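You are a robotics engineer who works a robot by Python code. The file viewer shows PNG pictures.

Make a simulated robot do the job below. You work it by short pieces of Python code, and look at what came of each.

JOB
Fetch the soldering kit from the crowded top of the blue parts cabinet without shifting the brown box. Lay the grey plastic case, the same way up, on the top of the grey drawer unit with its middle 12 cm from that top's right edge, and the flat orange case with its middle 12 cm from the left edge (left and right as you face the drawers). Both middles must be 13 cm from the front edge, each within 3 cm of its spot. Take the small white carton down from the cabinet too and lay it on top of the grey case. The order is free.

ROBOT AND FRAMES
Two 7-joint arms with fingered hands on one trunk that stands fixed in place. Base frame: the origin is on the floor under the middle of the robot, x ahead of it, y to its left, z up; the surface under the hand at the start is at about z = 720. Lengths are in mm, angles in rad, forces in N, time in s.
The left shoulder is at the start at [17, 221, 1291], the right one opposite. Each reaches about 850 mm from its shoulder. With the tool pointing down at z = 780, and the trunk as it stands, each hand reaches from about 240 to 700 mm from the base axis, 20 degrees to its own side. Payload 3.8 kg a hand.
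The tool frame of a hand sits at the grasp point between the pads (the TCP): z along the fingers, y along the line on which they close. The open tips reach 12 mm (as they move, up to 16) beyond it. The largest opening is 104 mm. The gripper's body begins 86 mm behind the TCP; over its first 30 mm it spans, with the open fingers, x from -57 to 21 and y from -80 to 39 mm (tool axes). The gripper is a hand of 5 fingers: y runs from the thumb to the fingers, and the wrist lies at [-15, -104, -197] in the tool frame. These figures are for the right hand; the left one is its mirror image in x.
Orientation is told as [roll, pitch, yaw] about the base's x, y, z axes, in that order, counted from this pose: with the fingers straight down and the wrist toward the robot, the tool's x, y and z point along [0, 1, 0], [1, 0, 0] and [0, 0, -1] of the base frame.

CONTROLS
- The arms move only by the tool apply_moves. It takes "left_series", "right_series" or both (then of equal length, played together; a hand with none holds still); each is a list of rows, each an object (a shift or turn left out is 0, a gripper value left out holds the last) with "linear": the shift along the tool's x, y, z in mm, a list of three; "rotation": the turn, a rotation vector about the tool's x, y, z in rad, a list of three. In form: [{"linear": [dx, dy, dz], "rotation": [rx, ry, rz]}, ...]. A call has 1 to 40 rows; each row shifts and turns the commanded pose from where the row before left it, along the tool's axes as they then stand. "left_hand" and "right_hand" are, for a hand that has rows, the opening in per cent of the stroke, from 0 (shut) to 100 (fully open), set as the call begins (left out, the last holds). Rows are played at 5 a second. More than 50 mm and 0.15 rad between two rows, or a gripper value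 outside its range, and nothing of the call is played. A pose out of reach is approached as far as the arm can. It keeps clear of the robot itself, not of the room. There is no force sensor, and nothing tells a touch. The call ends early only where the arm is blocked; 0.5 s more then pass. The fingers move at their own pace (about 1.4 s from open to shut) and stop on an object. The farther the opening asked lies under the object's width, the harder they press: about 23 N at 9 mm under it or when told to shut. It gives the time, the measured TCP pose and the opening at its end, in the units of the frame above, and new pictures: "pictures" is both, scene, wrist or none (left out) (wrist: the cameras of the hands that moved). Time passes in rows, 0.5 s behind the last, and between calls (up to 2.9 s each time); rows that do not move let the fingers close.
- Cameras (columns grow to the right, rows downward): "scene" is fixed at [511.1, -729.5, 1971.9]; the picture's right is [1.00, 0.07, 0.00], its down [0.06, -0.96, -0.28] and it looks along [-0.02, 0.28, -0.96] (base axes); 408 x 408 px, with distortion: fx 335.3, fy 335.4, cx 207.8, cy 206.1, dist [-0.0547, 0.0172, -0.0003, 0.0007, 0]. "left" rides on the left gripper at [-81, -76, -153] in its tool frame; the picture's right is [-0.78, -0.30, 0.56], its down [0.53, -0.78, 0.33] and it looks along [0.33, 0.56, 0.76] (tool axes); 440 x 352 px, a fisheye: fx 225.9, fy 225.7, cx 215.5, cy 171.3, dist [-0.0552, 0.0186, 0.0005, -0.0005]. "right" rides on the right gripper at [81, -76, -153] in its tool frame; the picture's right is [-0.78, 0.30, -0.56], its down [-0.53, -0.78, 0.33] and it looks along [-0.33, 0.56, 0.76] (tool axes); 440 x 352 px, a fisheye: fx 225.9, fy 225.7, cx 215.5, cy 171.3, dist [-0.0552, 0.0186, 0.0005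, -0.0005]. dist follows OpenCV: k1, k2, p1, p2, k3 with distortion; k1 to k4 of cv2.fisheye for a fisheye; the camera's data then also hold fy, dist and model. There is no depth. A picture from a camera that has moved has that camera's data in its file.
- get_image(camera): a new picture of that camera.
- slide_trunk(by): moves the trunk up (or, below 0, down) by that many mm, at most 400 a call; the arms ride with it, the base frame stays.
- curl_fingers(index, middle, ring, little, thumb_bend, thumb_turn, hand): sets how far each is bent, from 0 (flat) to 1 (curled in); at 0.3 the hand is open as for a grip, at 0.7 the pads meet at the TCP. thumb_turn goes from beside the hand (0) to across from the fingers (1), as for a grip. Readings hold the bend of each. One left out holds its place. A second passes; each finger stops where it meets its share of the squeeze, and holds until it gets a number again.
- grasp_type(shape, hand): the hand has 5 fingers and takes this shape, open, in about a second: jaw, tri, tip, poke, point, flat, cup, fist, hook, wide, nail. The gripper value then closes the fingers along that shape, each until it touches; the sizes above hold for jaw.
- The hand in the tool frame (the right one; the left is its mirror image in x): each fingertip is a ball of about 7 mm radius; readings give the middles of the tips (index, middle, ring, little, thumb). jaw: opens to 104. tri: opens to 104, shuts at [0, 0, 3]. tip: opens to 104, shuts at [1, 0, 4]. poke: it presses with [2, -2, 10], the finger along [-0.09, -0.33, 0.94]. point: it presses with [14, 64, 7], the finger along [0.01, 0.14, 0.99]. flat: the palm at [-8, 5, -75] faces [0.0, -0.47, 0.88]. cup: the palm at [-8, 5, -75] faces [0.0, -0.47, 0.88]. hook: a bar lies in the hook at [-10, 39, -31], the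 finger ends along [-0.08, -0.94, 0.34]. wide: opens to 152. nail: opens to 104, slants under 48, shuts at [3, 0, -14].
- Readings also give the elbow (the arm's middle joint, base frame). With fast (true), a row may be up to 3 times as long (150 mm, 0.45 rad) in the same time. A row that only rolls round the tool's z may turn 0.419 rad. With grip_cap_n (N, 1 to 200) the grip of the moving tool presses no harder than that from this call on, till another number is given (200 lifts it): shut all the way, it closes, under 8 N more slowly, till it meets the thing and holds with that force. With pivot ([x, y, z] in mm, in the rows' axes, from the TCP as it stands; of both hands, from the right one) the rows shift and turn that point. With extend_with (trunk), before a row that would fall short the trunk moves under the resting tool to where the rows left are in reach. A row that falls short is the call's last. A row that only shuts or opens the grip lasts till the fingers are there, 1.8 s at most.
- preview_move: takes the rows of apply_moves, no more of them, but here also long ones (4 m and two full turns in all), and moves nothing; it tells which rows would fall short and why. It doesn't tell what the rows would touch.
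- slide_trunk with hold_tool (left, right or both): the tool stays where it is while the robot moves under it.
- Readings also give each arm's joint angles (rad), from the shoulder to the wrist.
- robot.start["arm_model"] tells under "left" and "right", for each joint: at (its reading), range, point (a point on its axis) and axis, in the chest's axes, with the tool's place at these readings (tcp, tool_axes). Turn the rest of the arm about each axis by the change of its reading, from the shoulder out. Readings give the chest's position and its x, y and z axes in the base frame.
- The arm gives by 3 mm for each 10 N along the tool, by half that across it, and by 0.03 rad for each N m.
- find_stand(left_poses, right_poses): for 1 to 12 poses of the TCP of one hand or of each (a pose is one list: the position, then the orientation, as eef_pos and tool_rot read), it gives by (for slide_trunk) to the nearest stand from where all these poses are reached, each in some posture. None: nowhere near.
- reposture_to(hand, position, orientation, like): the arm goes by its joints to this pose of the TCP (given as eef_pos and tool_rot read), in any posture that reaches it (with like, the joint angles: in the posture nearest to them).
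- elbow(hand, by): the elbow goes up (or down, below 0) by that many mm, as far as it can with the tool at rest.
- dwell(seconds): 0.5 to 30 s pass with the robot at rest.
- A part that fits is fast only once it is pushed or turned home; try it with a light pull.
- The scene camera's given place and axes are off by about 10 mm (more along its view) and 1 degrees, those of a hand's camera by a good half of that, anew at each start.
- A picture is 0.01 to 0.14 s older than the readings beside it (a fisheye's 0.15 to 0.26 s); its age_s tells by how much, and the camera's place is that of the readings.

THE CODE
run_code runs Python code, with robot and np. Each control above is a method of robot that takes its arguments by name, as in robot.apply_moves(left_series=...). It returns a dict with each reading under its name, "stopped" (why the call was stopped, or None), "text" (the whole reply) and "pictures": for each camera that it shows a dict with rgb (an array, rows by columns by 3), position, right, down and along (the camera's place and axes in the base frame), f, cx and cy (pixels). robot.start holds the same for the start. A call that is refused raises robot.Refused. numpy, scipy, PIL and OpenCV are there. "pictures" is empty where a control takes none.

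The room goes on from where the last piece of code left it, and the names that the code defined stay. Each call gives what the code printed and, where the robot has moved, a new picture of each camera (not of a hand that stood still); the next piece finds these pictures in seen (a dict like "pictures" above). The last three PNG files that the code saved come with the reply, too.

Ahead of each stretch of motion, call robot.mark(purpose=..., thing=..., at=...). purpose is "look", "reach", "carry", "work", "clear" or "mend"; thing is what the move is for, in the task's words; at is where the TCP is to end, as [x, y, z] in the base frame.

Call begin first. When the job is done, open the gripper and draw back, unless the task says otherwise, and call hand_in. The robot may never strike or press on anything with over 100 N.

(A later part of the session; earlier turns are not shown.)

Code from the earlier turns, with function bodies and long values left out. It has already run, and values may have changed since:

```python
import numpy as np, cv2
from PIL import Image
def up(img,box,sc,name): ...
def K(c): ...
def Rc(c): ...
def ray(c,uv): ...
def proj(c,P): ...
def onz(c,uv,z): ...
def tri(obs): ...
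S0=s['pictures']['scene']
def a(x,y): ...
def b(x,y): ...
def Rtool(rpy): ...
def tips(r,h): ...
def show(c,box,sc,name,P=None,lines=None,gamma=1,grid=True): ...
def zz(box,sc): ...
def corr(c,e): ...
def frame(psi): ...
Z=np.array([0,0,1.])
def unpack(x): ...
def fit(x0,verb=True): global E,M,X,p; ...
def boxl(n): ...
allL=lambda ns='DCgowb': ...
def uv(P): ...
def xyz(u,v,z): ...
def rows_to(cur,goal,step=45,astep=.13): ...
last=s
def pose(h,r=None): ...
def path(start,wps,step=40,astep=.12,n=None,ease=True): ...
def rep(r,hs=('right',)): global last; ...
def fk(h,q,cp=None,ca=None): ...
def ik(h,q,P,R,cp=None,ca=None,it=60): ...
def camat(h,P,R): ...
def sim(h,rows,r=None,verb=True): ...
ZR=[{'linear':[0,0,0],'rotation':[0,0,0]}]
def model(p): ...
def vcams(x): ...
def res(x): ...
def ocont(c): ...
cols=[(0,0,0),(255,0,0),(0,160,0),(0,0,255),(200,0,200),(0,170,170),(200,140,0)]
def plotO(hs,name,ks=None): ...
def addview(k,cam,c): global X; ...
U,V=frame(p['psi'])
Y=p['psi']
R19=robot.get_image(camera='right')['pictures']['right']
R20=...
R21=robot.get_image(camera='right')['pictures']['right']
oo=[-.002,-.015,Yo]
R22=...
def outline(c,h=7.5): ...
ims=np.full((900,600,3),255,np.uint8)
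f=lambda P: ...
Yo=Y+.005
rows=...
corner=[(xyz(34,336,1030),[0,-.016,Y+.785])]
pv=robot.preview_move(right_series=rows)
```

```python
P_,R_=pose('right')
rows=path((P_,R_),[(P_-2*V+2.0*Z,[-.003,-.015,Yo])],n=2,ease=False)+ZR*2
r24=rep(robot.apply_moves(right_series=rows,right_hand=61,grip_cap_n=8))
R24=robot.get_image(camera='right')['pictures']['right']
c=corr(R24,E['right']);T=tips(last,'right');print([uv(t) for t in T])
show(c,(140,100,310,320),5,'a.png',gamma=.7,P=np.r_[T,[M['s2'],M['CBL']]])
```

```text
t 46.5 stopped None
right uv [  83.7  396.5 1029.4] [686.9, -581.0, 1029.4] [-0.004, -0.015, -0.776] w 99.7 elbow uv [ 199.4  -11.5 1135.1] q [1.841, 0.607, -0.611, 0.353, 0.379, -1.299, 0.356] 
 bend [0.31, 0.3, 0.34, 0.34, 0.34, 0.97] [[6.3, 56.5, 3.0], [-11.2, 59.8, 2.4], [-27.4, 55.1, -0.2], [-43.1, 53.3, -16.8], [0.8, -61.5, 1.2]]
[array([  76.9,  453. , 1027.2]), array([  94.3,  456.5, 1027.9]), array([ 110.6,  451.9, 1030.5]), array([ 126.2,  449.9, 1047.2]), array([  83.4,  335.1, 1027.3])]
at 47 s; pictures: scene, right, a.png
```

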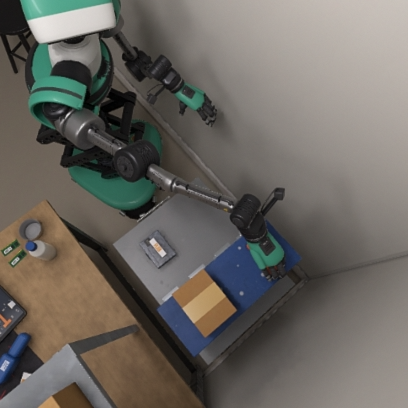

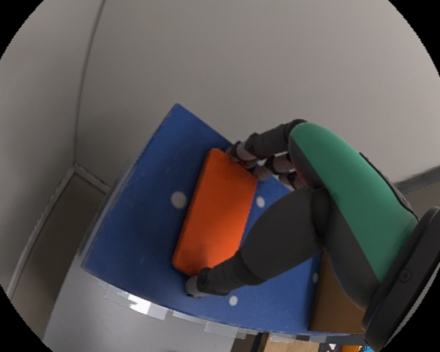

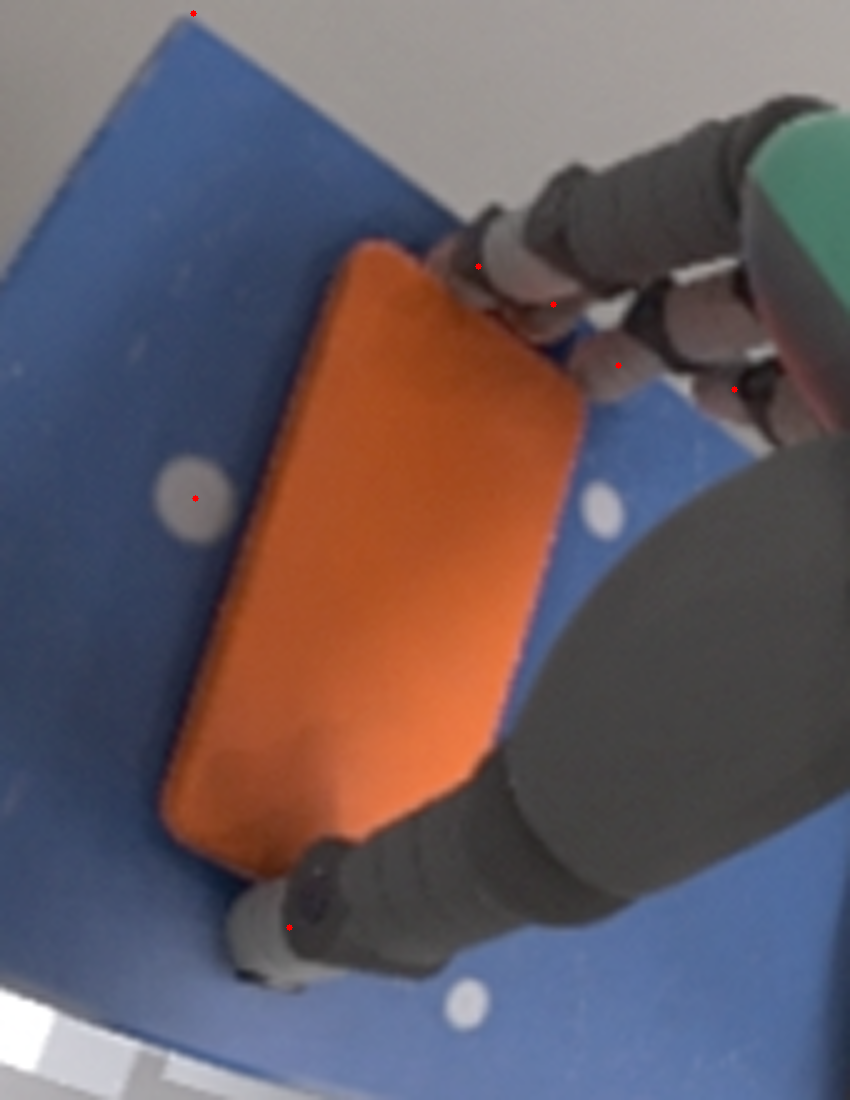

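```python
robot.mark(purpose='work',thing='flat orange case',at=list(map(float,xyz(36,338,1029))))
Yc=Y+.785
rows=path(pose('right'),[(xyz(36,338,1029.2),[-.003,-.015,Yc])],step=9,astep=.08)
pv=robot.preview_move(right_series=rows);print(len(rows),pv['text'])
if pv['text'].startswith('every'):
    r25=rep(robot.apply_moves(right_series=rows))
    R25=robot.get_image(camera='right')['pictures']['right'];S25=robot.get_image(camera='scene')['pictures']['scene']
    c=corr(R25,E['right']);T=tips(last,'right');print([uv(t) for t in T])
    show(c,(110,100,310,330),4.5,'a.png',gamma=.7,P=np.r_[T,[M['s2'],M['CFL']]])
    show(S25,(215,175,315,295),8,'b.png',gamma=.8)
```

```text
11 every row is in reach
right fingertips at the last pose, as now bent (base frame): [[734.0, -498.0, 1026.0], [737.0, -515.0, 1027.0], [732.0, -531.0, 1029.0], [731.0, -547.0, 1046.0], [615.0, -504.0, 1026.0]]
t 49.1 stopped None
right uv [  35.1  337.7 1028.8] [679.6, -505.1, 1028.8] [-0.006, -0.015, 0.001] w 99.6 elbow uv [ 236.5   -1.8 1080.9] q [1.611, 0.724, -0.412, 0.744, 0.805, -1.454, -0.295] 
 bend [0.34, 0.32, 0.35, 0.38, 0.28, 0.97] [[5.1, 53.2, 3.1], [-9.8, 57.2, 3.9], [-28.0, 52.8, 0.1], [-43.4, 51.0, -15.9], [0.8, -61.5, 1.2]]
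[array([  -6.2,  371.8, 1026.5]), array([   1.5,  385.2, 1025.8]), array([  17.6,  394.9, 1029.7]), array([  29.8,  404.2, 1045.7]), array([  78. ,  293.7, 1026.7])]
at 49 s; pictures: scene, right, a.png, b.png
```

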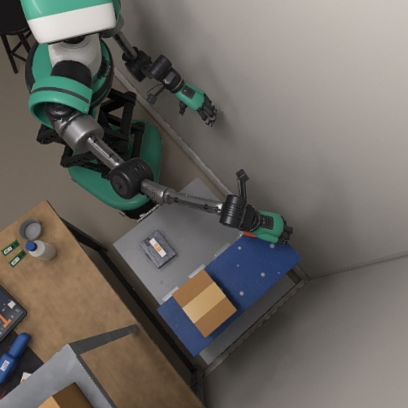

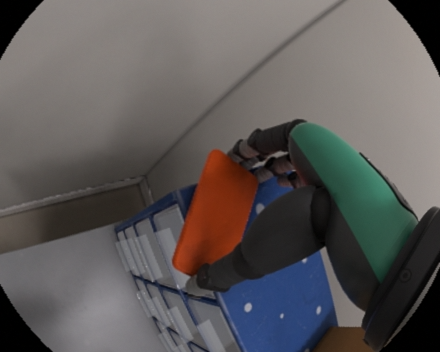

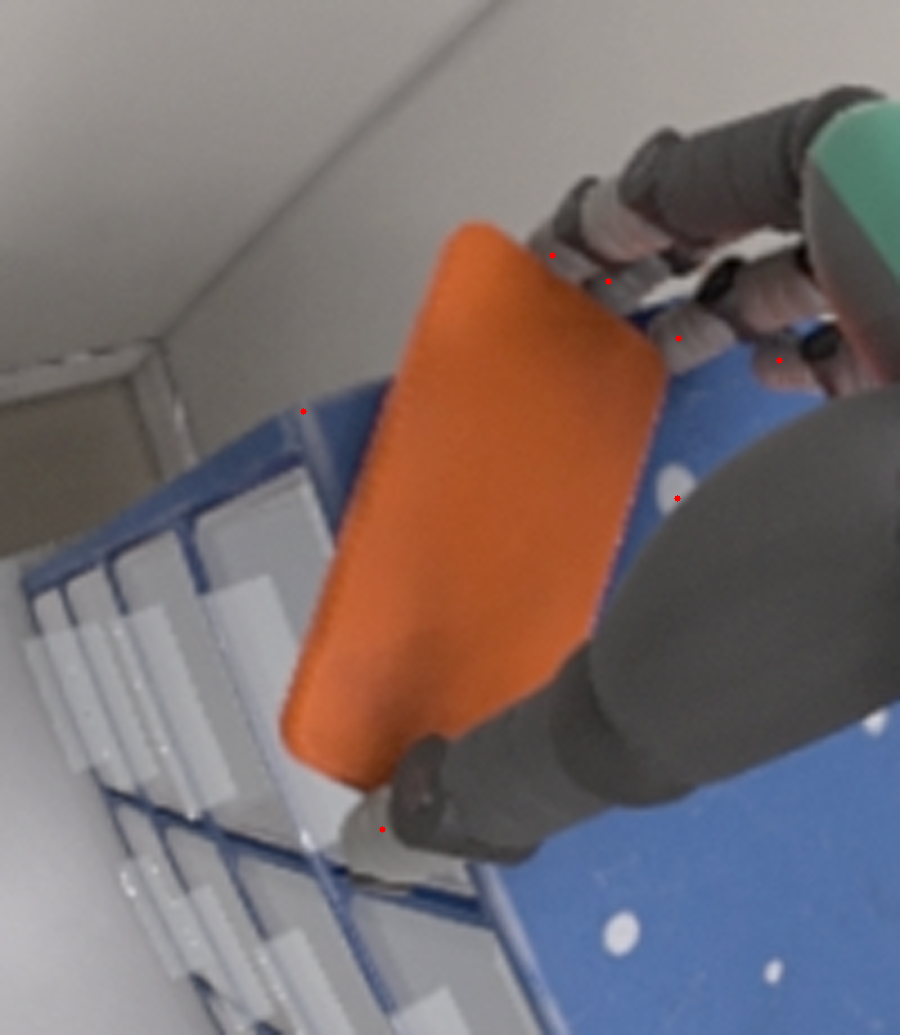

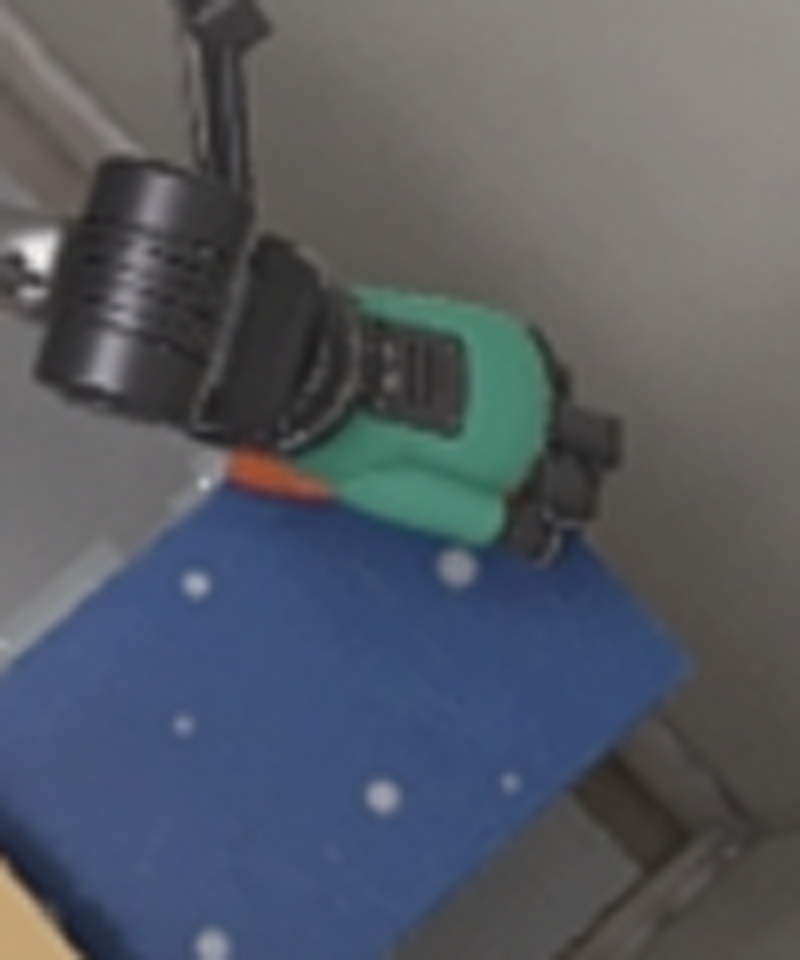

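```python
robot.mark(purpose='reach',thing='flat orange case',at=list(map(float,xyz(35,337,1024))))
P_,R_=pose('right')
rows=ZR+path((P_,R_),[(P_-5*Z-0.7*U-0.7*V,[-.025,-.012,Yc])],n=2,ease=False)
r26=rep(robot.apply_moves(right_series=rows,right_hand=75))
R26=robot.get_image(camera='right')['pictures']['right']
c=corr(R26,E['right']);T=tips(last,'right');print([uv(t) for t in T])
show(c,(150,120,300,310),5.5,'a.png',gamma=.7)
```

```text
t 52.0 stopped None
right uv [  34.9  336.  1022.9] [678.5, -503.7, 1022.9] [-0.02, -0.017, 0.0] w 110.8 elbow uv [ 237.5   -4.4 1074.3] q [1.571, 0.737, -0.408, 0.796, 0.805, -1.449, -0.276] 
 bend [0.27, 0.27, 0.27, 0.25, 0.38, 0.97] [[6.1, 62.0, 0.3], [-11.7, 63.5, 2.2], [-27.7, 64.1, -2.4], [-43.4, 60.9, -21.3], [-0.4, -64.4, -0.3]]
[array([ -13.2,  375.5, 1023.5]), array([  -1.7,  389.2, 1022. ]), array([   9.2,  400.8, 1026.9]), array([  22.5,  409.2, 1046.1]), array([  80.7,  290.7, 1022.1])]
at 52 s; pictures: scene, right, a.png
```

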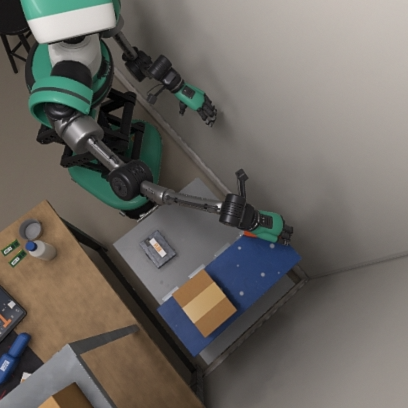

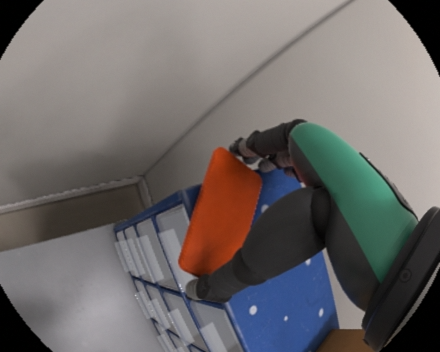

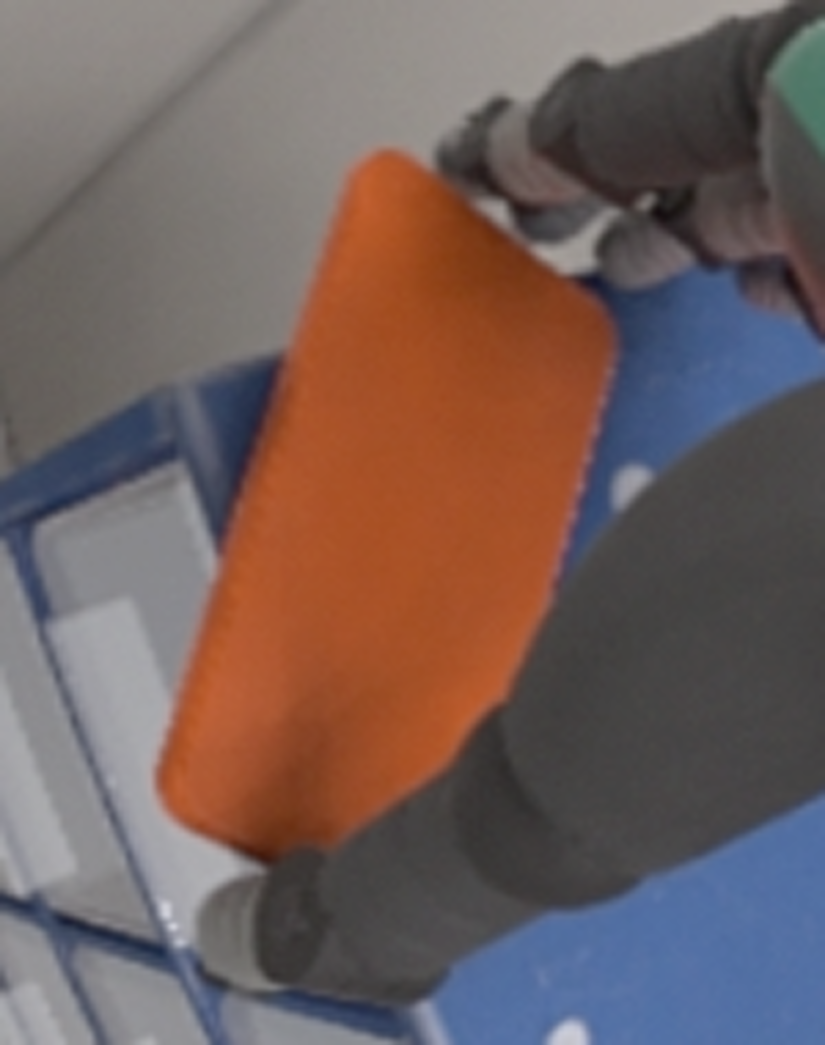

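```python
r27=rep(robot.apply_moves(right_series=ZR,right_hand=60,grip_cap_n=12))
R27=robot.get_image(camera='right')['pictures']['right'];print([uv(t) for t in tips(last,'right')])
show(R27,(150,120,300,310),5,'a.png',gamma=.7)
ft=np.array(r27['right_fingertips']);gap=ft[:2,1].mean()-ft[4,1];print(gap)
if gap>113:
    robot.mark(purpose='carry',thing='flat orange case',at=list(map(float,xyz(119,130,726))))
    P_,R_=pose('right')
    r28=rep(robot.apply_moves(right_series=path((P_,R_),[(P_+14*Z,R_)],step=6)))
    R28=robot.get_image(camera='right')['pictures']['right']
    show(R28,(150,120,300,310),5,'b.png',gamma=.7)
```

```text
t 53.1 stopped None
right uv [  35.6  335.3 1024.7] [677.5, -503.7, 1024.7] [-0.024, -0.015, 0.0] w 100.3 elbow uv [ 239.7   -4.1 1077.8] q [1.578, 0.737, -0.41, 0.792, 0.801, -1.454, -0.276] 
 bend [0.32, 0.32, 0.33, 0.37, 0.29, 0.97] [[6.4, 56.9, 3.0], [-11.5, 56.8, 3.3], [-27.7, 55.6, 0.1], [-42.5, 52.6, -16.6], [-0.5, -62.1, 1.4]]
[array([  -9.1,  371.1, 1022.4]), array([   3.6,  383.7, 1022.5]), array([  15.9,  394.2, 1026.1]), array([  28.4,  402. , 1043.1]), array([  79.8,  291.7, 1022.4])]
118.94999999999999
t 54.3 stopped None
right uv [  36.2  335.1 1035.6] [677.0, -504.0, 1035.6] [-0.021, -0.01, 0.0] w 97.9 elbow uv [ 236.    -6.  1085.7] q [1.623, 0.723, -0.421, 0.757, 0.789, -1.471, -0.286] 
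 bend [0.33, 0.32, 0.33, 0.38, 0.24, 0.97] [[6.3, 57.8, 1.7], [-11.4, 56.8, 3.5], [-27.9, 57.0, -1.7], [-41.9, 49.6, -14.8], [0.4, -61.7, 1.9]]
at 54 s; pictures: scene, right, a.png, b.png
```

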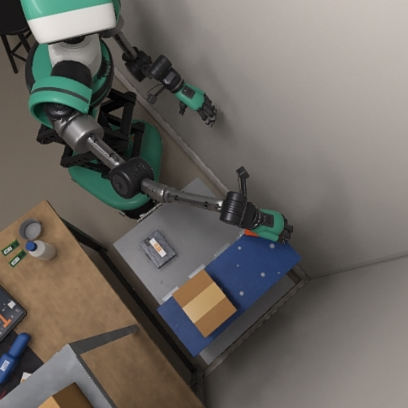

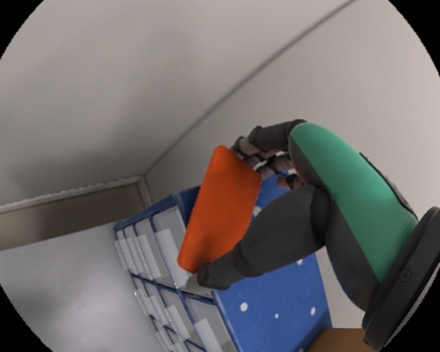

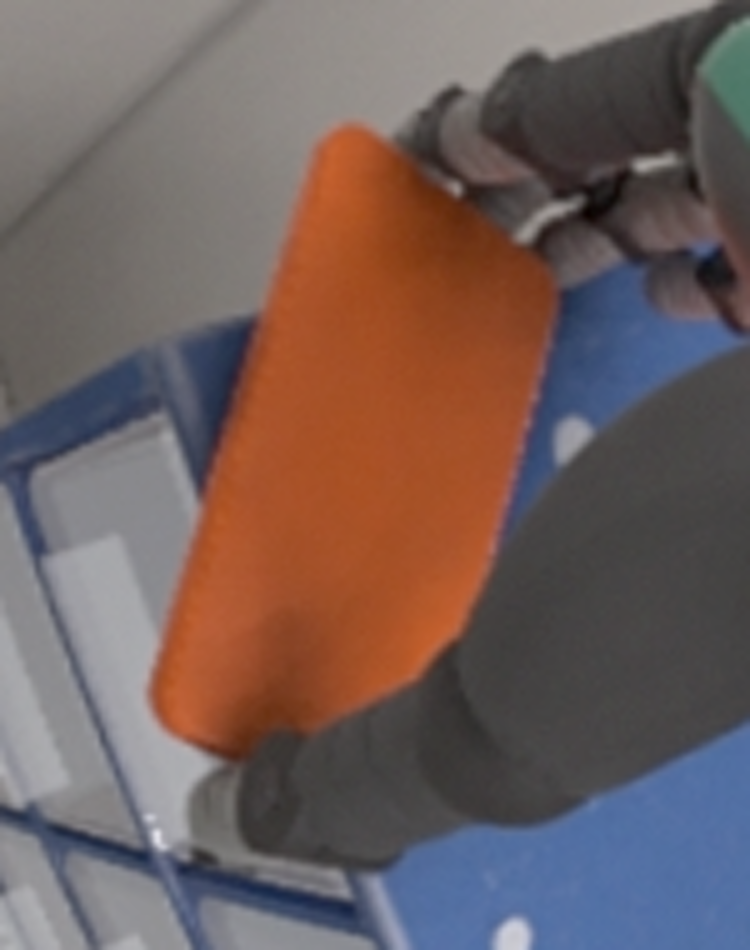

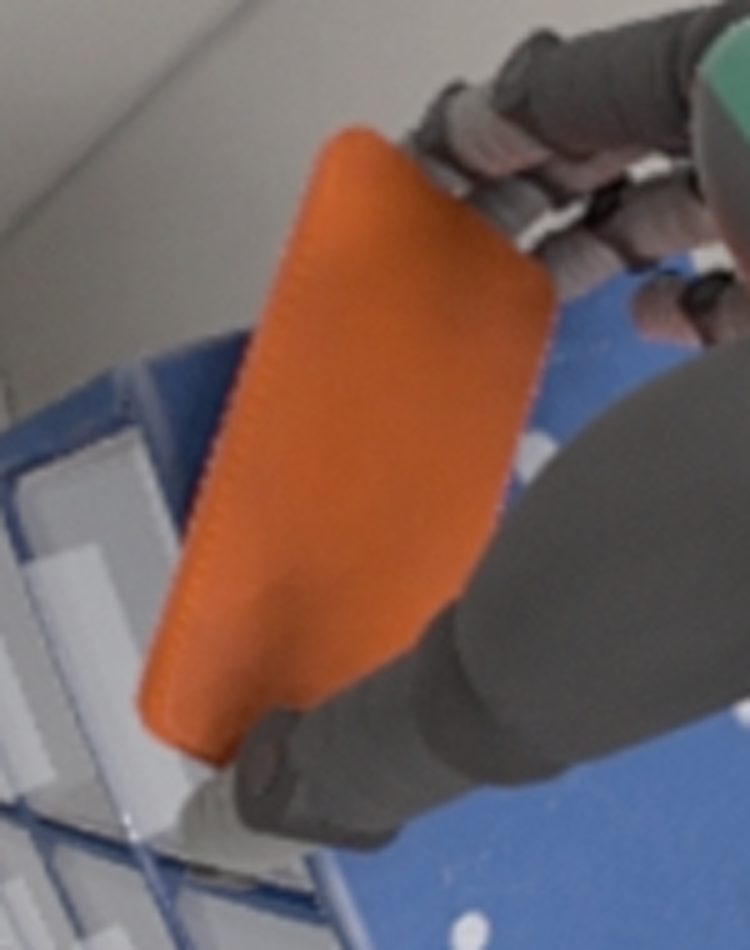

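```python
R28b=seen['right']
r29=rep(robot.dwell(seconds=1.5))
R29=robot.get_image(camera='right')['pictures']['right']
ims=[cv2.resize((255*(c['rgb'][135:305,165:285]/255.)**.7).astype(np.uint8),None,fx=4.5,fy=4.5,interpolation=cv2.INTER_CUBIC) for c in(R28,R28b,R29)]
Image.fromarray(np.hstack(ims)).save('a.png')
def omask(c):
    im=cv2.resize(c['rgb'],None,fx=4,fy=4,interpolation=cv2.INTER_CUBIC).astype(float);return (im[...,0]-im[...,2]>55)&(im[...,0]>1.5*im[...,1])
for c in (R27,R28,R28b,R29):
    m=omask(c);ys,xs=np.nonzero(m[500:1200,650:1100]);print(len(xs)/16,round((xs.mean()+650)/4,2),round((ys.mean()+500)/4,2),(xs.min()+650)/4,(ys.min()+500)/4,(ys.max()+500)/4)
```

```text
t 55.8 stopped None
right uv [  35.9  335.1 1035.8] [677.1, -503.8, 1035.8] [-0.021, -0.012, 0.0] w 98.0 elbow uv [ 236.    -6.  1085.7] q [1.623, 0.723, -0.421, 0.759, 0.789, -1.471, -0.284] 
 bend [0.33, 0.32, 0.33, 0.38, 0.25, 0.97] [[5.9, 57.1, 3.4], [-11.4, 56.8, 3.5], [-27.6, 56.4, -0.1], [-41.9, 49.6, -14.8], [0.4, -61.7, 1.9]]
6184.0625 220.99 211.08 180.0 144.5 269.5
5976.3125 219.68 209.84 177.25 145.0 271.25
5993.1875 219.69 209.85 177.25 145.0 271.5
5974.1875 219.65 209.86 177.25 145.0 271.25
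at 56 s; pictures: scene, a.png
```

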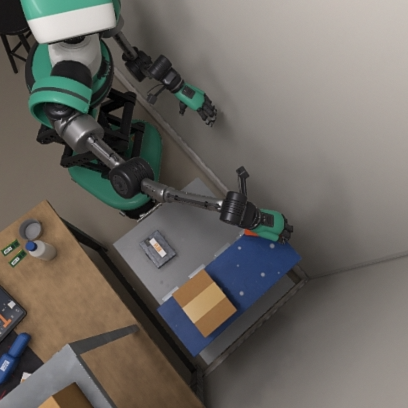

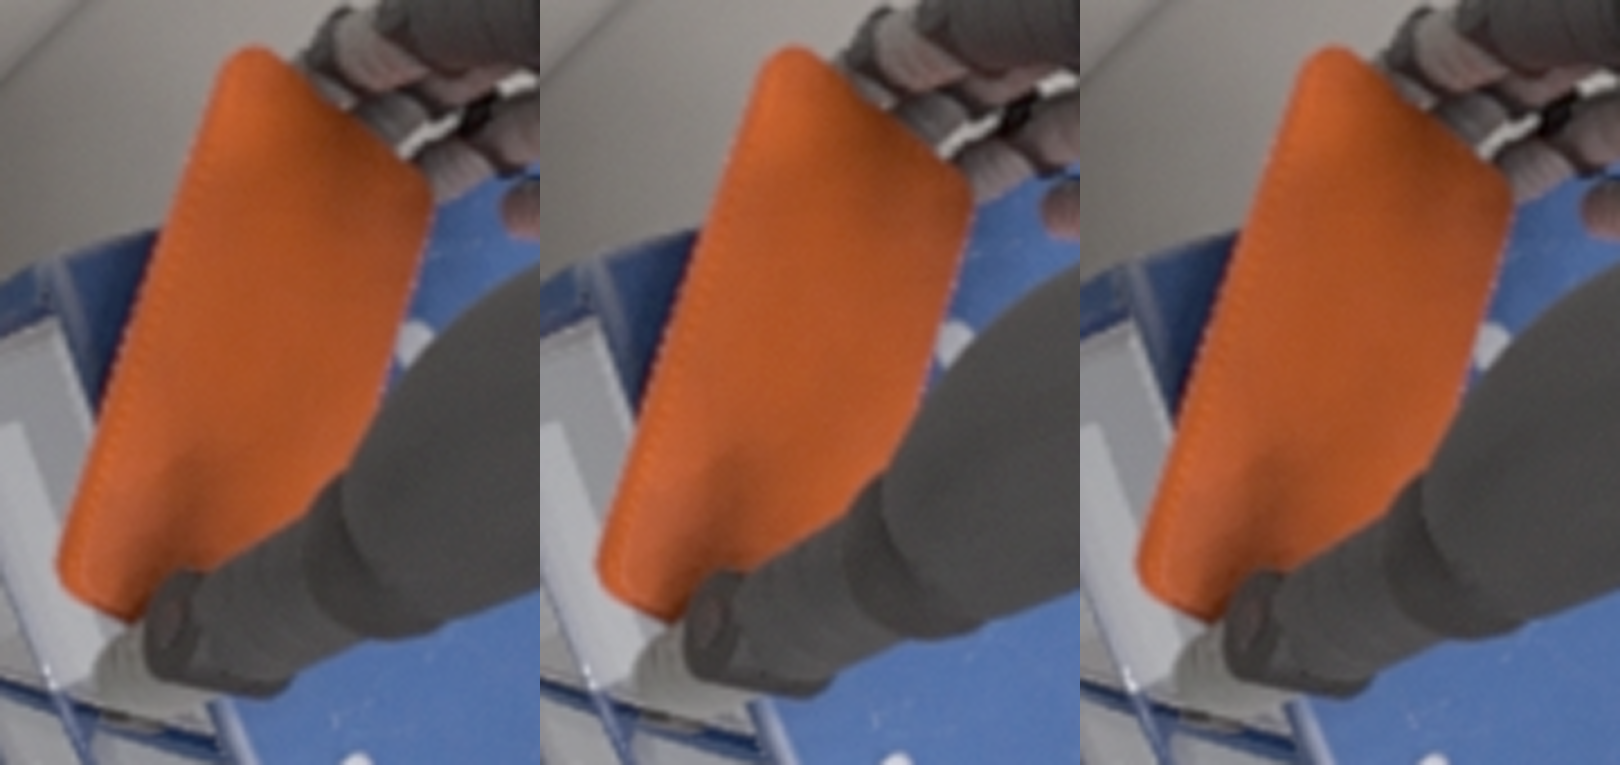

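```python
of=[-.005,-.012,Y]
rows=path(pose('right'),[(xyz(48,285,1046),[-.02,-.012,Yc-.1]),(xyz(80,198,1015),[-.015,-.012,Yc-.36]),(xyz(110,145,880),[-.01,-.012,Y+.1]),(xyz(119,131,750),of)],step=28,astep=.09)
q,_,_=sim('right',rows)
pv=robot.preview_move(right_series=rows);print(len(rows),pv['text'])
if pv['text'].startswith('every'):
    r30=rep(robot.apply_moves(right_series=rows),('right','left'))
    R30=robot.get_image(camera='right')['pictures']['right']
    c=corr(R30,E['right'])
    show(c,(0,0,440,352),2.5,'a.png',gamma=.75,lines=allL('D'),P=[xyz(120,130,720)])
```

```text
[  38.9  320.7 1040.6] [1.54, 0.77, -0.4, 0.92, 0.8, -1.52, -0.19] 0.0 elbow [ 249.7   -2.9 1071.1] wrist [ 120.2  250.6 1236.8]
[  45.1  295.1 1045.5] [1.44, 0.83, -0.36, 1.13, 0.82, -1.59, -0.05] 0.0 elbow [ 270.9   -4.5 1052.8] wrist [ 122.8  221.  1241.7]
[  52.8  269.7 1044.8] [1.33, 0.89, -0.32, 1.32, 0.83, -1.64, 0.1] 0.0 elbow [ 291.9   -8.2 1037.9] wrist [ 125.8  190.9 1241. ]
[  62.   242.6 1038.2] [1.21, 0.95, -0.28, 1.5, 0.84, -1.68, 0.25] 0.0 elbow [ 314.9  -14.2 1024.4] wrist [ 129.4  159.  1234.3]
[  71.4  217.6 1027.7] [1.09, 1.01, -0.22, 1.66, 0.85, -1.71, 0.39] 0.0 elbow [ 337.   -21.7 1014.3] wrist [ 132.9  129.5 1223.9]
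[  79.7  198.7 1015.6] [0.98, 1.05, -0.17, 1.77, 0.84, -1.73, 0.51] 0.0 elbow [ 354.9  -29.1 1007.5] wrist [ 135.   106.5 1211.7]
[ 86.7 185.3 999.8] [0.86, 1.08, -0.12, 1.86, 0.83, -1.73, 0.61] 0.0 elbow [ 370.3  -36.8 1001.6] wrist [ 136.6   90.1 1195.9]
[ 93.2 173.4 977.7] [0.73, 1.11, -0.06, 1.94, 0.81, -1.71, 0.71] 0.0 elbow [385.8 -46.3 994.8] wrist [ 137.6   75.4 1173.8]
[ 99.1 163.  951.4] [0.58, 1.12, 0.0, 2.01, 0.78, -1.69, 0.8] 0.0 elbow [399.2 -56.7 986.5] wrist [ 137.9   62.6 1147.4]
[104.2 154.4 923.1] [0.45, 1.11, 0.05, 2.06, 0.72, -1.67, 0.89] 0.0 elbow [409.  -67.3 976.7] wrist [ 137.1   52.  1119.1]
[108.2 147.8 895. ] [0.35, 1.09, 0.07, 2.09, 0.65, -1.66, 0.97] 0.0 elbow [415.2 -77.  966.5] wrist [ 135.3   43.7 1091. ]
[111.2 143.1 868.9] [0.28, 1.07, 0.07, 2.11, 0.59, -1.63, 1.02] 0.0 elbow [419.6 -85.8 957.4] wrist [ 134.    37.9 1064.9]
[113.8 139.  842.9] [0.21, 1.04, 0.07, 2.11, 0.53, -1.59, 1.06] 0.0 elbow [424.4 -95.  949.2] wrist [ 134.7   33.4 1039. ]
[116.2 135.4 816.5] [0.15, 1.02, 0.05, 2.11, 0.48, -1.55, 1.1] 0.0 elbow [ 427.7 -103.7  941.4] wrist [ 135.    29.4 1012.5]
[117.9 132.6 789.7] [0.11, 0.99, 0.02, 2.09, 0.42, -1.51, 1.13] 0.0 elbow [ 429.3 -111.6  933.6] wrist [134.8  26.3 985.7]
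[118.9 131.2 762.4] [0.09, 0.96, -0.02, 2.06, 0.36, -1.47, 1.17] 0.0 elbow [ 428.6 -118.5  925.4] wrist [133.8  24.5 958.4]
[119. 131. 750.] [0.08, 0.95, -0.04, 2.04, 0.33, -1.45, 1.18] 0.0 elbow [ 427.4 -121.3  921.4] wrist [133.   24.2 946. ]
17 every row is in reach
right fingertips at the last pose, as now bent (base frame): [[519.0, -453.0, 749.0], [507.0, -465.0, 749.0], [495.0, -477.0, 752.0], [480.0, -482.0, 767.0], [432.0, -374.0, 749.0]]
t 59.6 stopped None
right uv [118.9 130.8 751.6] [473.9, -418.2, 751.6] [-0.005, -0.012, -0.783] w 98.6 elbow uv [ 435.7 -106.   951.9] q [0.103, 1.075, -0.11, 2.04, 0.405, -1.408, 1.283] 
 bend [0.33, 0.32, 0.33, 0.38, 0.27, 0.97] [[5.9, 57.1, 3.4], [-11.2, 55.9, 3.6], [-26.9, 55.4, -0.3], [-41.9, 49.6, -14.8], [0.3, -62.2, 1.0]]
left uv [ -94.7 -122.2  895.2] [445.8, -88.3, 895.2] [-0.009, -0.166, -0.372] w 103.4 elbow uv [ -98.1 -480.1  834.2] q [0.595, -0.119, -0.782, 2.122, -0.141, -1.738, 0.398] 
 bend [0.3, 0.3, 0.3, 0.3, 0.3, 0.97] [[-6.0, 58.3, 3.0], [10.5, 58.4, 4.5], [28.4, 60.3, -0.6], [43.5, 57.2, -18.8], [-0.3, -59.1, 1.8]]
at 60 s; pictures: scene, right, a.png
```

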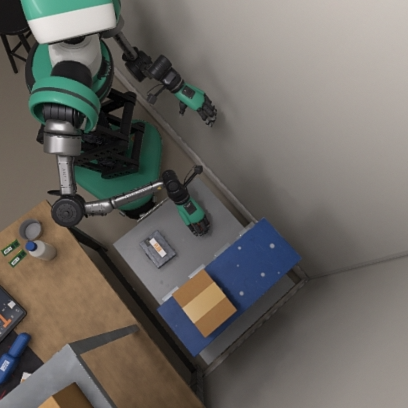

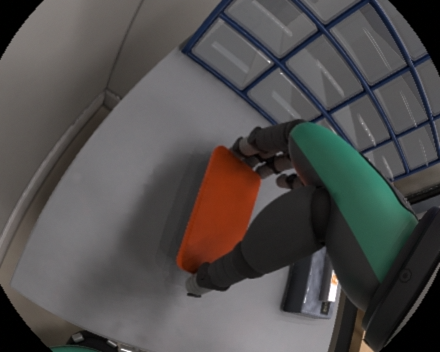

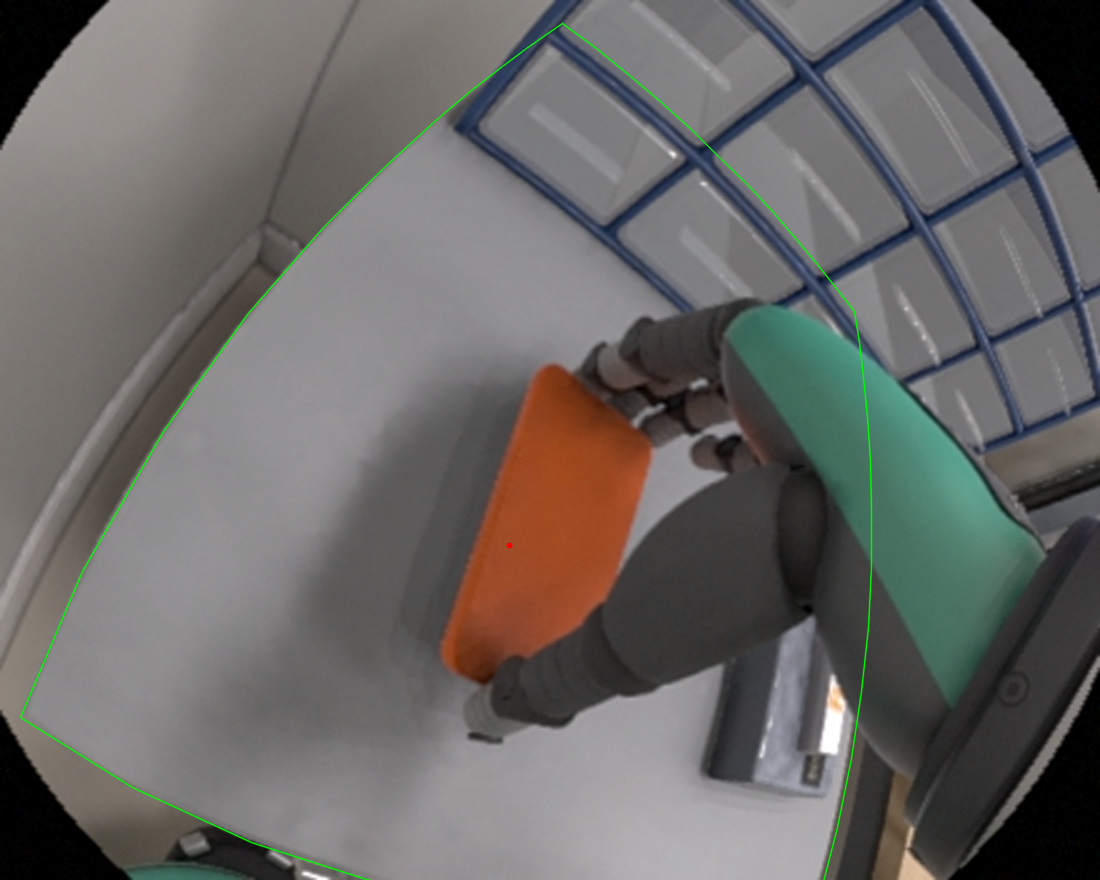

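```python
r31=rep(robot.apply_moves(right_series=path(pose('right'),[(xyz(119,132,730),of)],step=8)))
print([uv(t) for t in tips(last,'right')])
robot.mark(purpose='clear',thing='flat orange case',at=list(map(float,xyz(150,40,900))))
r32=rep(robot.apply_moves(right_series=ZR,right_hand=82))
R32=robot.get_image(camera='right')['pictures']['right']
show(R32,(140,110,300,320),5,'a.png',gamma=.7)
```

```text
t 60.8 stopped None
right uv [117.2 131.1 730.3] [475.4, -417.2, 730.3] [-0.004, -0.016, -0.791] w 98.6 elbow uv [ 430.6 -107.1  942. ] q [0.115, 1.038, -0.155, 2.002, 0.353, -1.379, 1.293] 
 bend [0.34, 0.33, 0.34, 0.38, 0.27, 0.97] [[6.0, 55.4, 3.2], [-11.2, 55.9, 3.6], [-28.1, 54.4, 0.1], [-41.9, 49.6, -14.8], [1.6, -62.4, 0.9]]
[array([111.5, 186.6, 728. ]), array([128.7, 187. , 727.6]), array([145.6, 185.3, 731.2]), array([159.3, 180.2, 746.1]), array([115.2,  68.8, 728.4])]
t 62.3 stopped None
right uv [117.5 130.6 728.8] [474.8, -417.1, 728.8] [-0.005, -0.011, -0.79] w 124.9 elbow uv [ 430.6 -107.1  942. ] q [0.115, 1.037, -0.155, 1.998, 0.356, -1.381, 1.292] 
 bend [0.25, 0.24, 0.23, 0.17, 0.0, 1.0] [[6.0, 68.3, -3.0], [-11.0, 69.2, -1.8], [-27.1, 69.4, -6.1], [-44.1, 66.1, -25.7], [0.6, -68.8, -3.6]]
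at 62 s; pictures: scene, right, a.png
```

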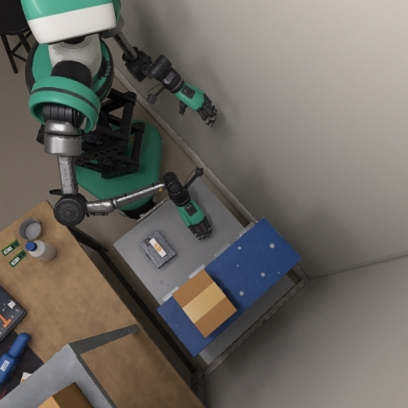

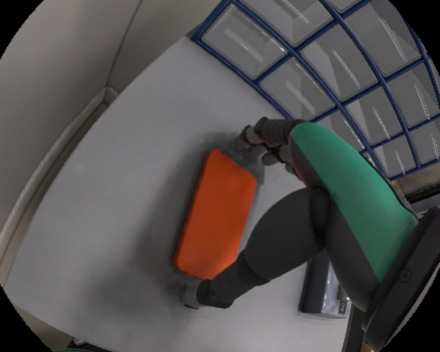

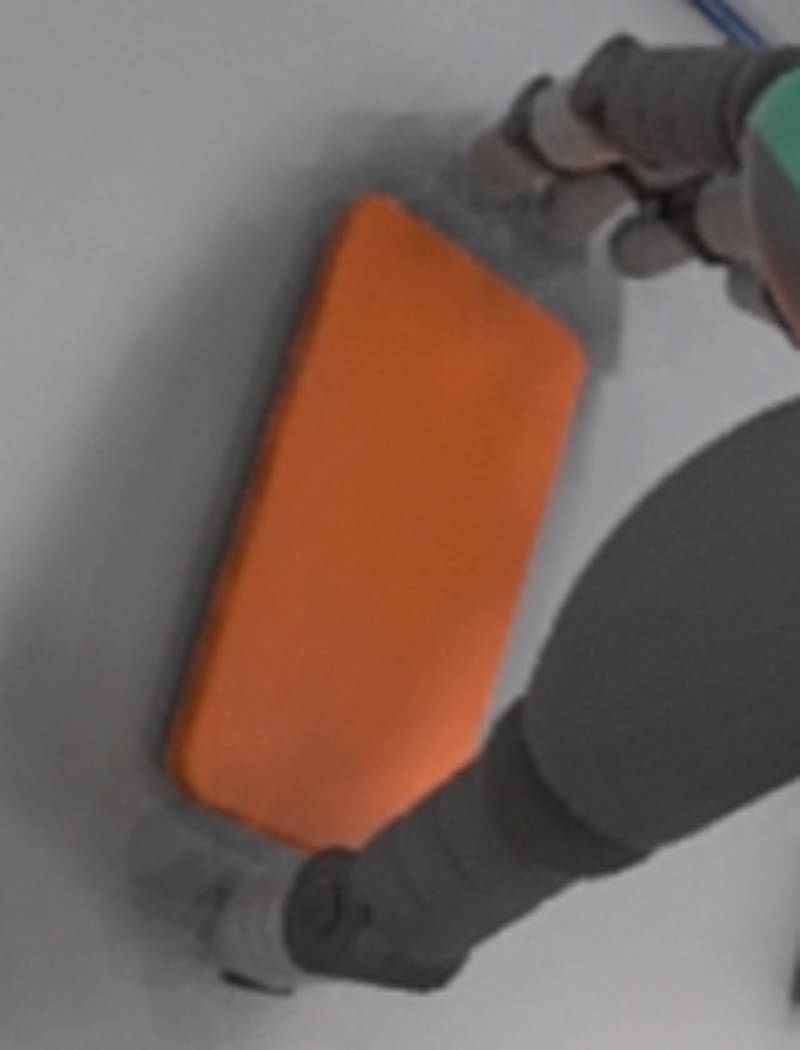

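```python
rows=path(pose('right'),[(xyz(118,128,780),of),(xyz(135,60,880),[0,-.1,Y])],step=36)
q,_,_=sim('right',rows)
pv=robot.preview_move(right_series=rows);print(pv['text'])
if pv['text'].startswith('every'):
    r33=rep(robot.apply_moves(right_series=rows),('right','left'))
    R33=robot.get_image(camera='right')['pictures']['right'];S33=robot.get_image(camera='scene')['pictures']['scene']
    c=corr(R33,E['right']);cs=corr(S33,E['scene'])
    for cc in (c,cs):
        try:
            P=np.array([uv(onz(cc,q_,727)) for q_ in ocont(cc)]);print('orange',(P.min(0)+P.max(0))/2,P.max(0)-P.min(0))
        except Exception as e: print(e)
    gq=[xyz(300+a_,130+b_,749) for a_,b_ in((-43,-58),(43,-58),(43,58),(-43,58))]
    gl=[(gq[i],gq[(i+1)%4]) for i in range(4)]
    show(c,(0,0,440,352),2.5,'a.png',gamma=.75,lines=allL('D')+gl,P=[xyz(120,130,727)])
    show(cs,(100,160,330,390),4.5,'b.png',gamma=.85,lines=allL('Db')+gl,P=[xyz(120,130,727)])
    def boxmask(c):
        im=c['rgb'][265:345,165:242].astype(float);return (im[...,0]-im[...,2]>40)&(im[...,0]>110)
    for cc in(S0,S33):
        m=boxmask(cc).astype(np.uint8);n,l,st,ce=cv2.connectedComponentsWithStats(m);i=1+np.argmax(st[1:,4]);print('box',st[i],np.round(ce[i],2).tolist())
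```

```text
[117.6 130.2 748.6] [0.11, 1.06, -0.12, 2.04, 0.39, -1.42, 1.29] 0.0 elbow [ 434.6 -104.8  945.6] wrist [131.2  23.5 944.7]
[118.  127.8 782.3] [0.12, 1.1, -0.06, 2.1, 0.46, -1.48, 1.27] 0.0 elbow [438.2 -99.1 957.7] wrist [132.1  20.6 978. ]
[120.2 118.6 813.1] [0.08, 1.14, 0.02, 2.18, 0.49, -1.54, 1.29] 0.0 elbow [444.8 -97.4 969.2] wrist [ 134.5    6.6 1006.1]
[124.9  99.9 842.2] [0.0, 1.16, 0.14, 2.29, 0.52, -1.61, 1.31] 0.0 elbow [ 453.3 -100.3  977.5] wrist [ 139.5  -16.9 1032.3]
[131.5  73.7 868.9] [-0.08, 1.15, 0.27, 2.42, 0.53, -1.7, 1.32] 0.0 elbow [ 460.6 -107.5  977.4] wrist [ 146.4  -47.8 1056. ]
[135.  60. 880.] [-0.11, 1.13, 0.32, 2.48, 0.53, -1.75, 1.32] 0.0 elbow [ 462.9 -111.5  974.9] wrist [ 150.   -63.6 1065.8]
every row is in reach
right fingertips at the last pose, as now bent (base frame): [[466.0, -424.0, 890.0], [454.0, -437.0, 889.0], [443.0, -448.0, 893.0], [427.0, -455.0, 913.0], [365.0, -331.0, 877.0]]
t 64.0 stopped None
right uv [136.8  61.  879.5] [411.9, -381.5, 879.5] [0.006, -0.105, -0.785] w 124.9 elbow uv [ 461.8 -113.4  975.7] q [-0.129, 1.121, 0.332, 2.477, 0.517, -1.74, 1.307] 
 bend [0.25, 0.24, 0.23, 0.16, 0.0, 1.0] [[6.0, 68.3, -3.0], [-11.0, 69.2, -1.8], [-27.1, 69.4, -6.1], [-43.0, 67.3, -26.2], [0.3, -69.7, -4.2]]
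left uv [ -94.6 -122.3  895.1] [445.7, -88.3, 895.1] [-0.009, -0.166, -0.372] w 103.4 elbow uv [ -98.  -475.8  836. ] q [0.593, -0.117, -0.782, 2.121, -0.141, -1.735, 0.4] 
 bend [0.3, 0.3, 0.3, 0.3, 0.3, 0.97] [[-6.0, 58.3, 3.0], [10.5, 58.4, 4.5], [28.4, 60.3, -0.6], [43.5, 57.2, -18.8], [-0.3, -59.1, 1.8]]
numpy/_core/fromnumeric.py:3860: RuntimeWarning: Mean of empty slice.
  return _methods._mean(a, axis=axis, dtype=dtype,
numpy/_core/_methods.py:144: RuntimeWarning: invalid value encountered in scalar divide
  ret = ret.dtype.type(ret / rcount)
max() iterable argument is empty
max() iterable argument is empty
box [   8    5   63   66 2209] [38.88, 37.27]
box [   8    5   63   66 2210] [38.87, 37.29]
at 64 s; pictures: scene, right, a.png, b.png
```

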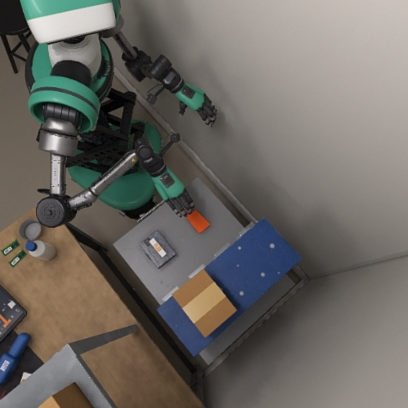

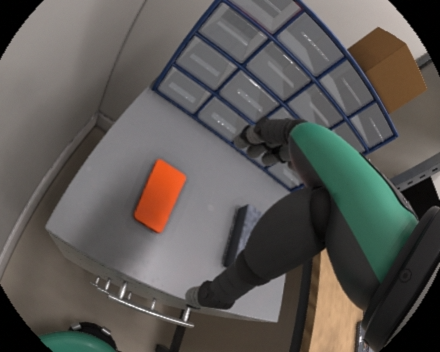

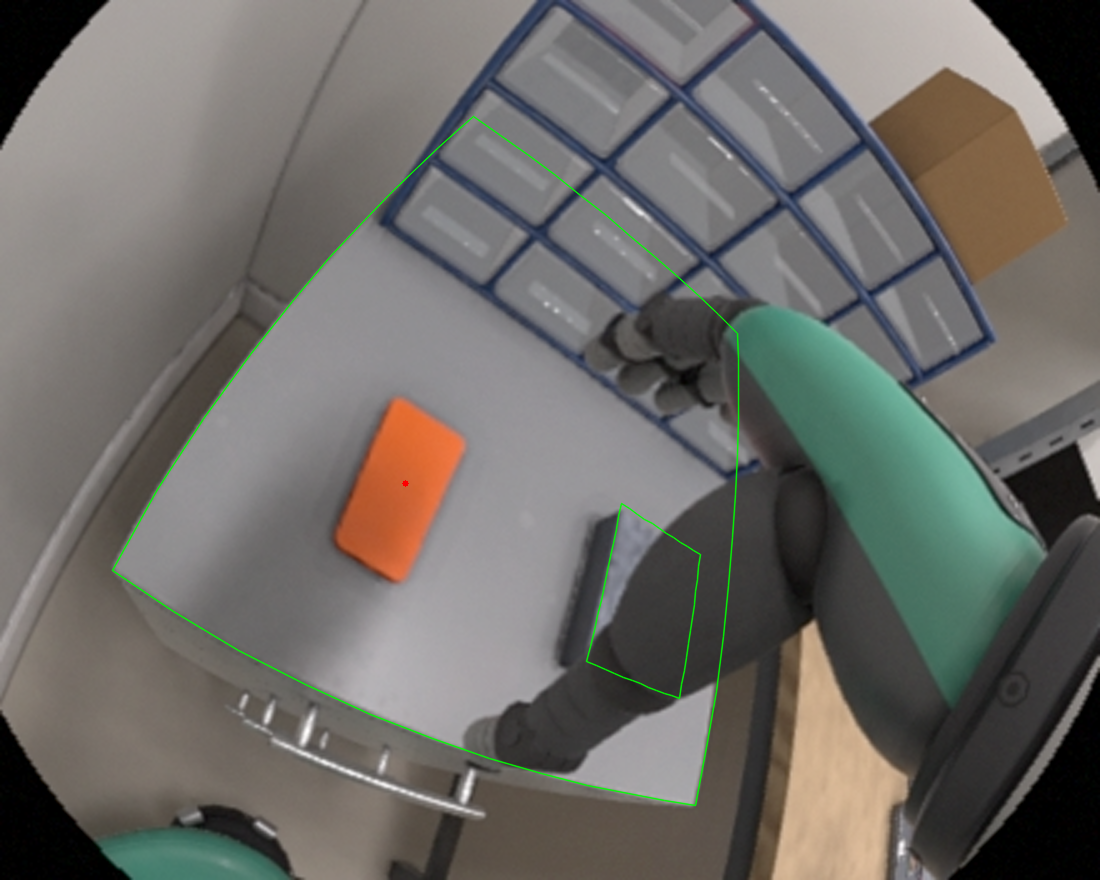

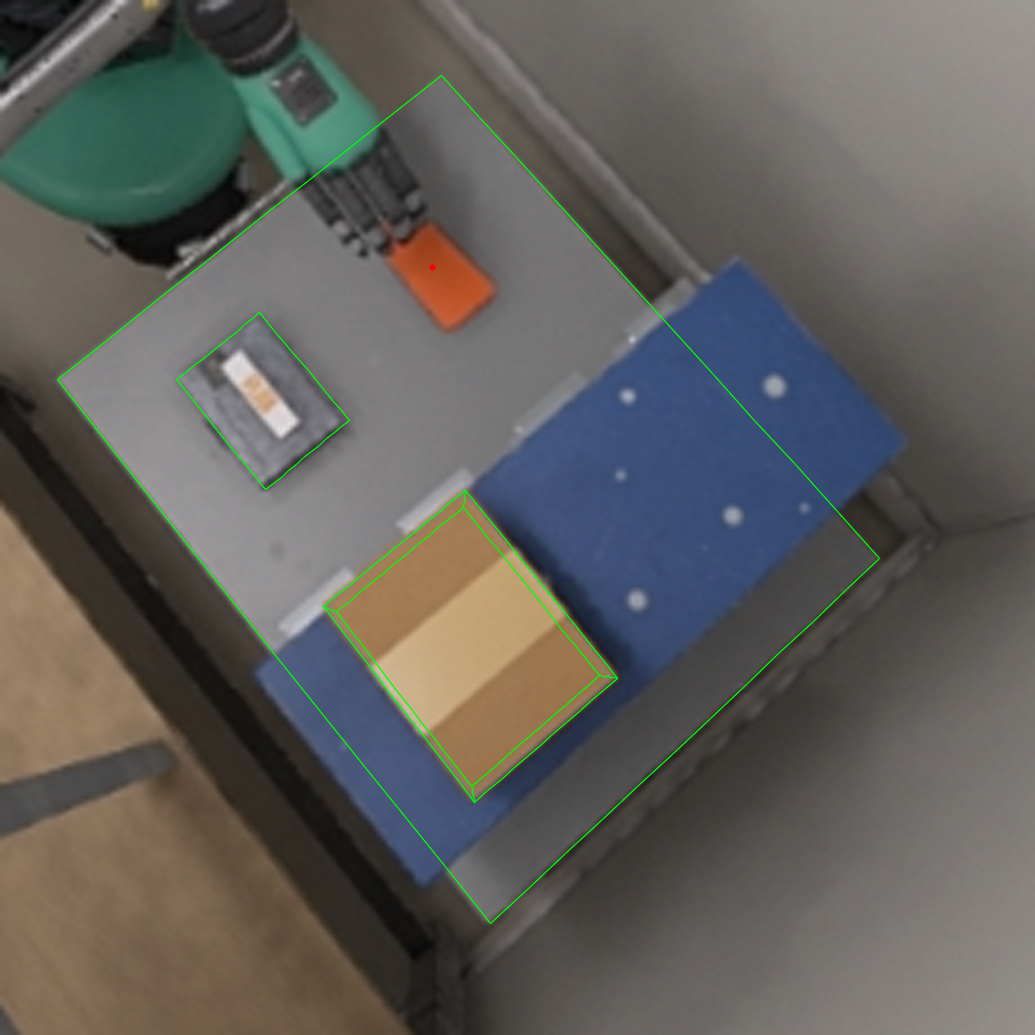

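Request:
hand_in()

```text
Handed in.
```

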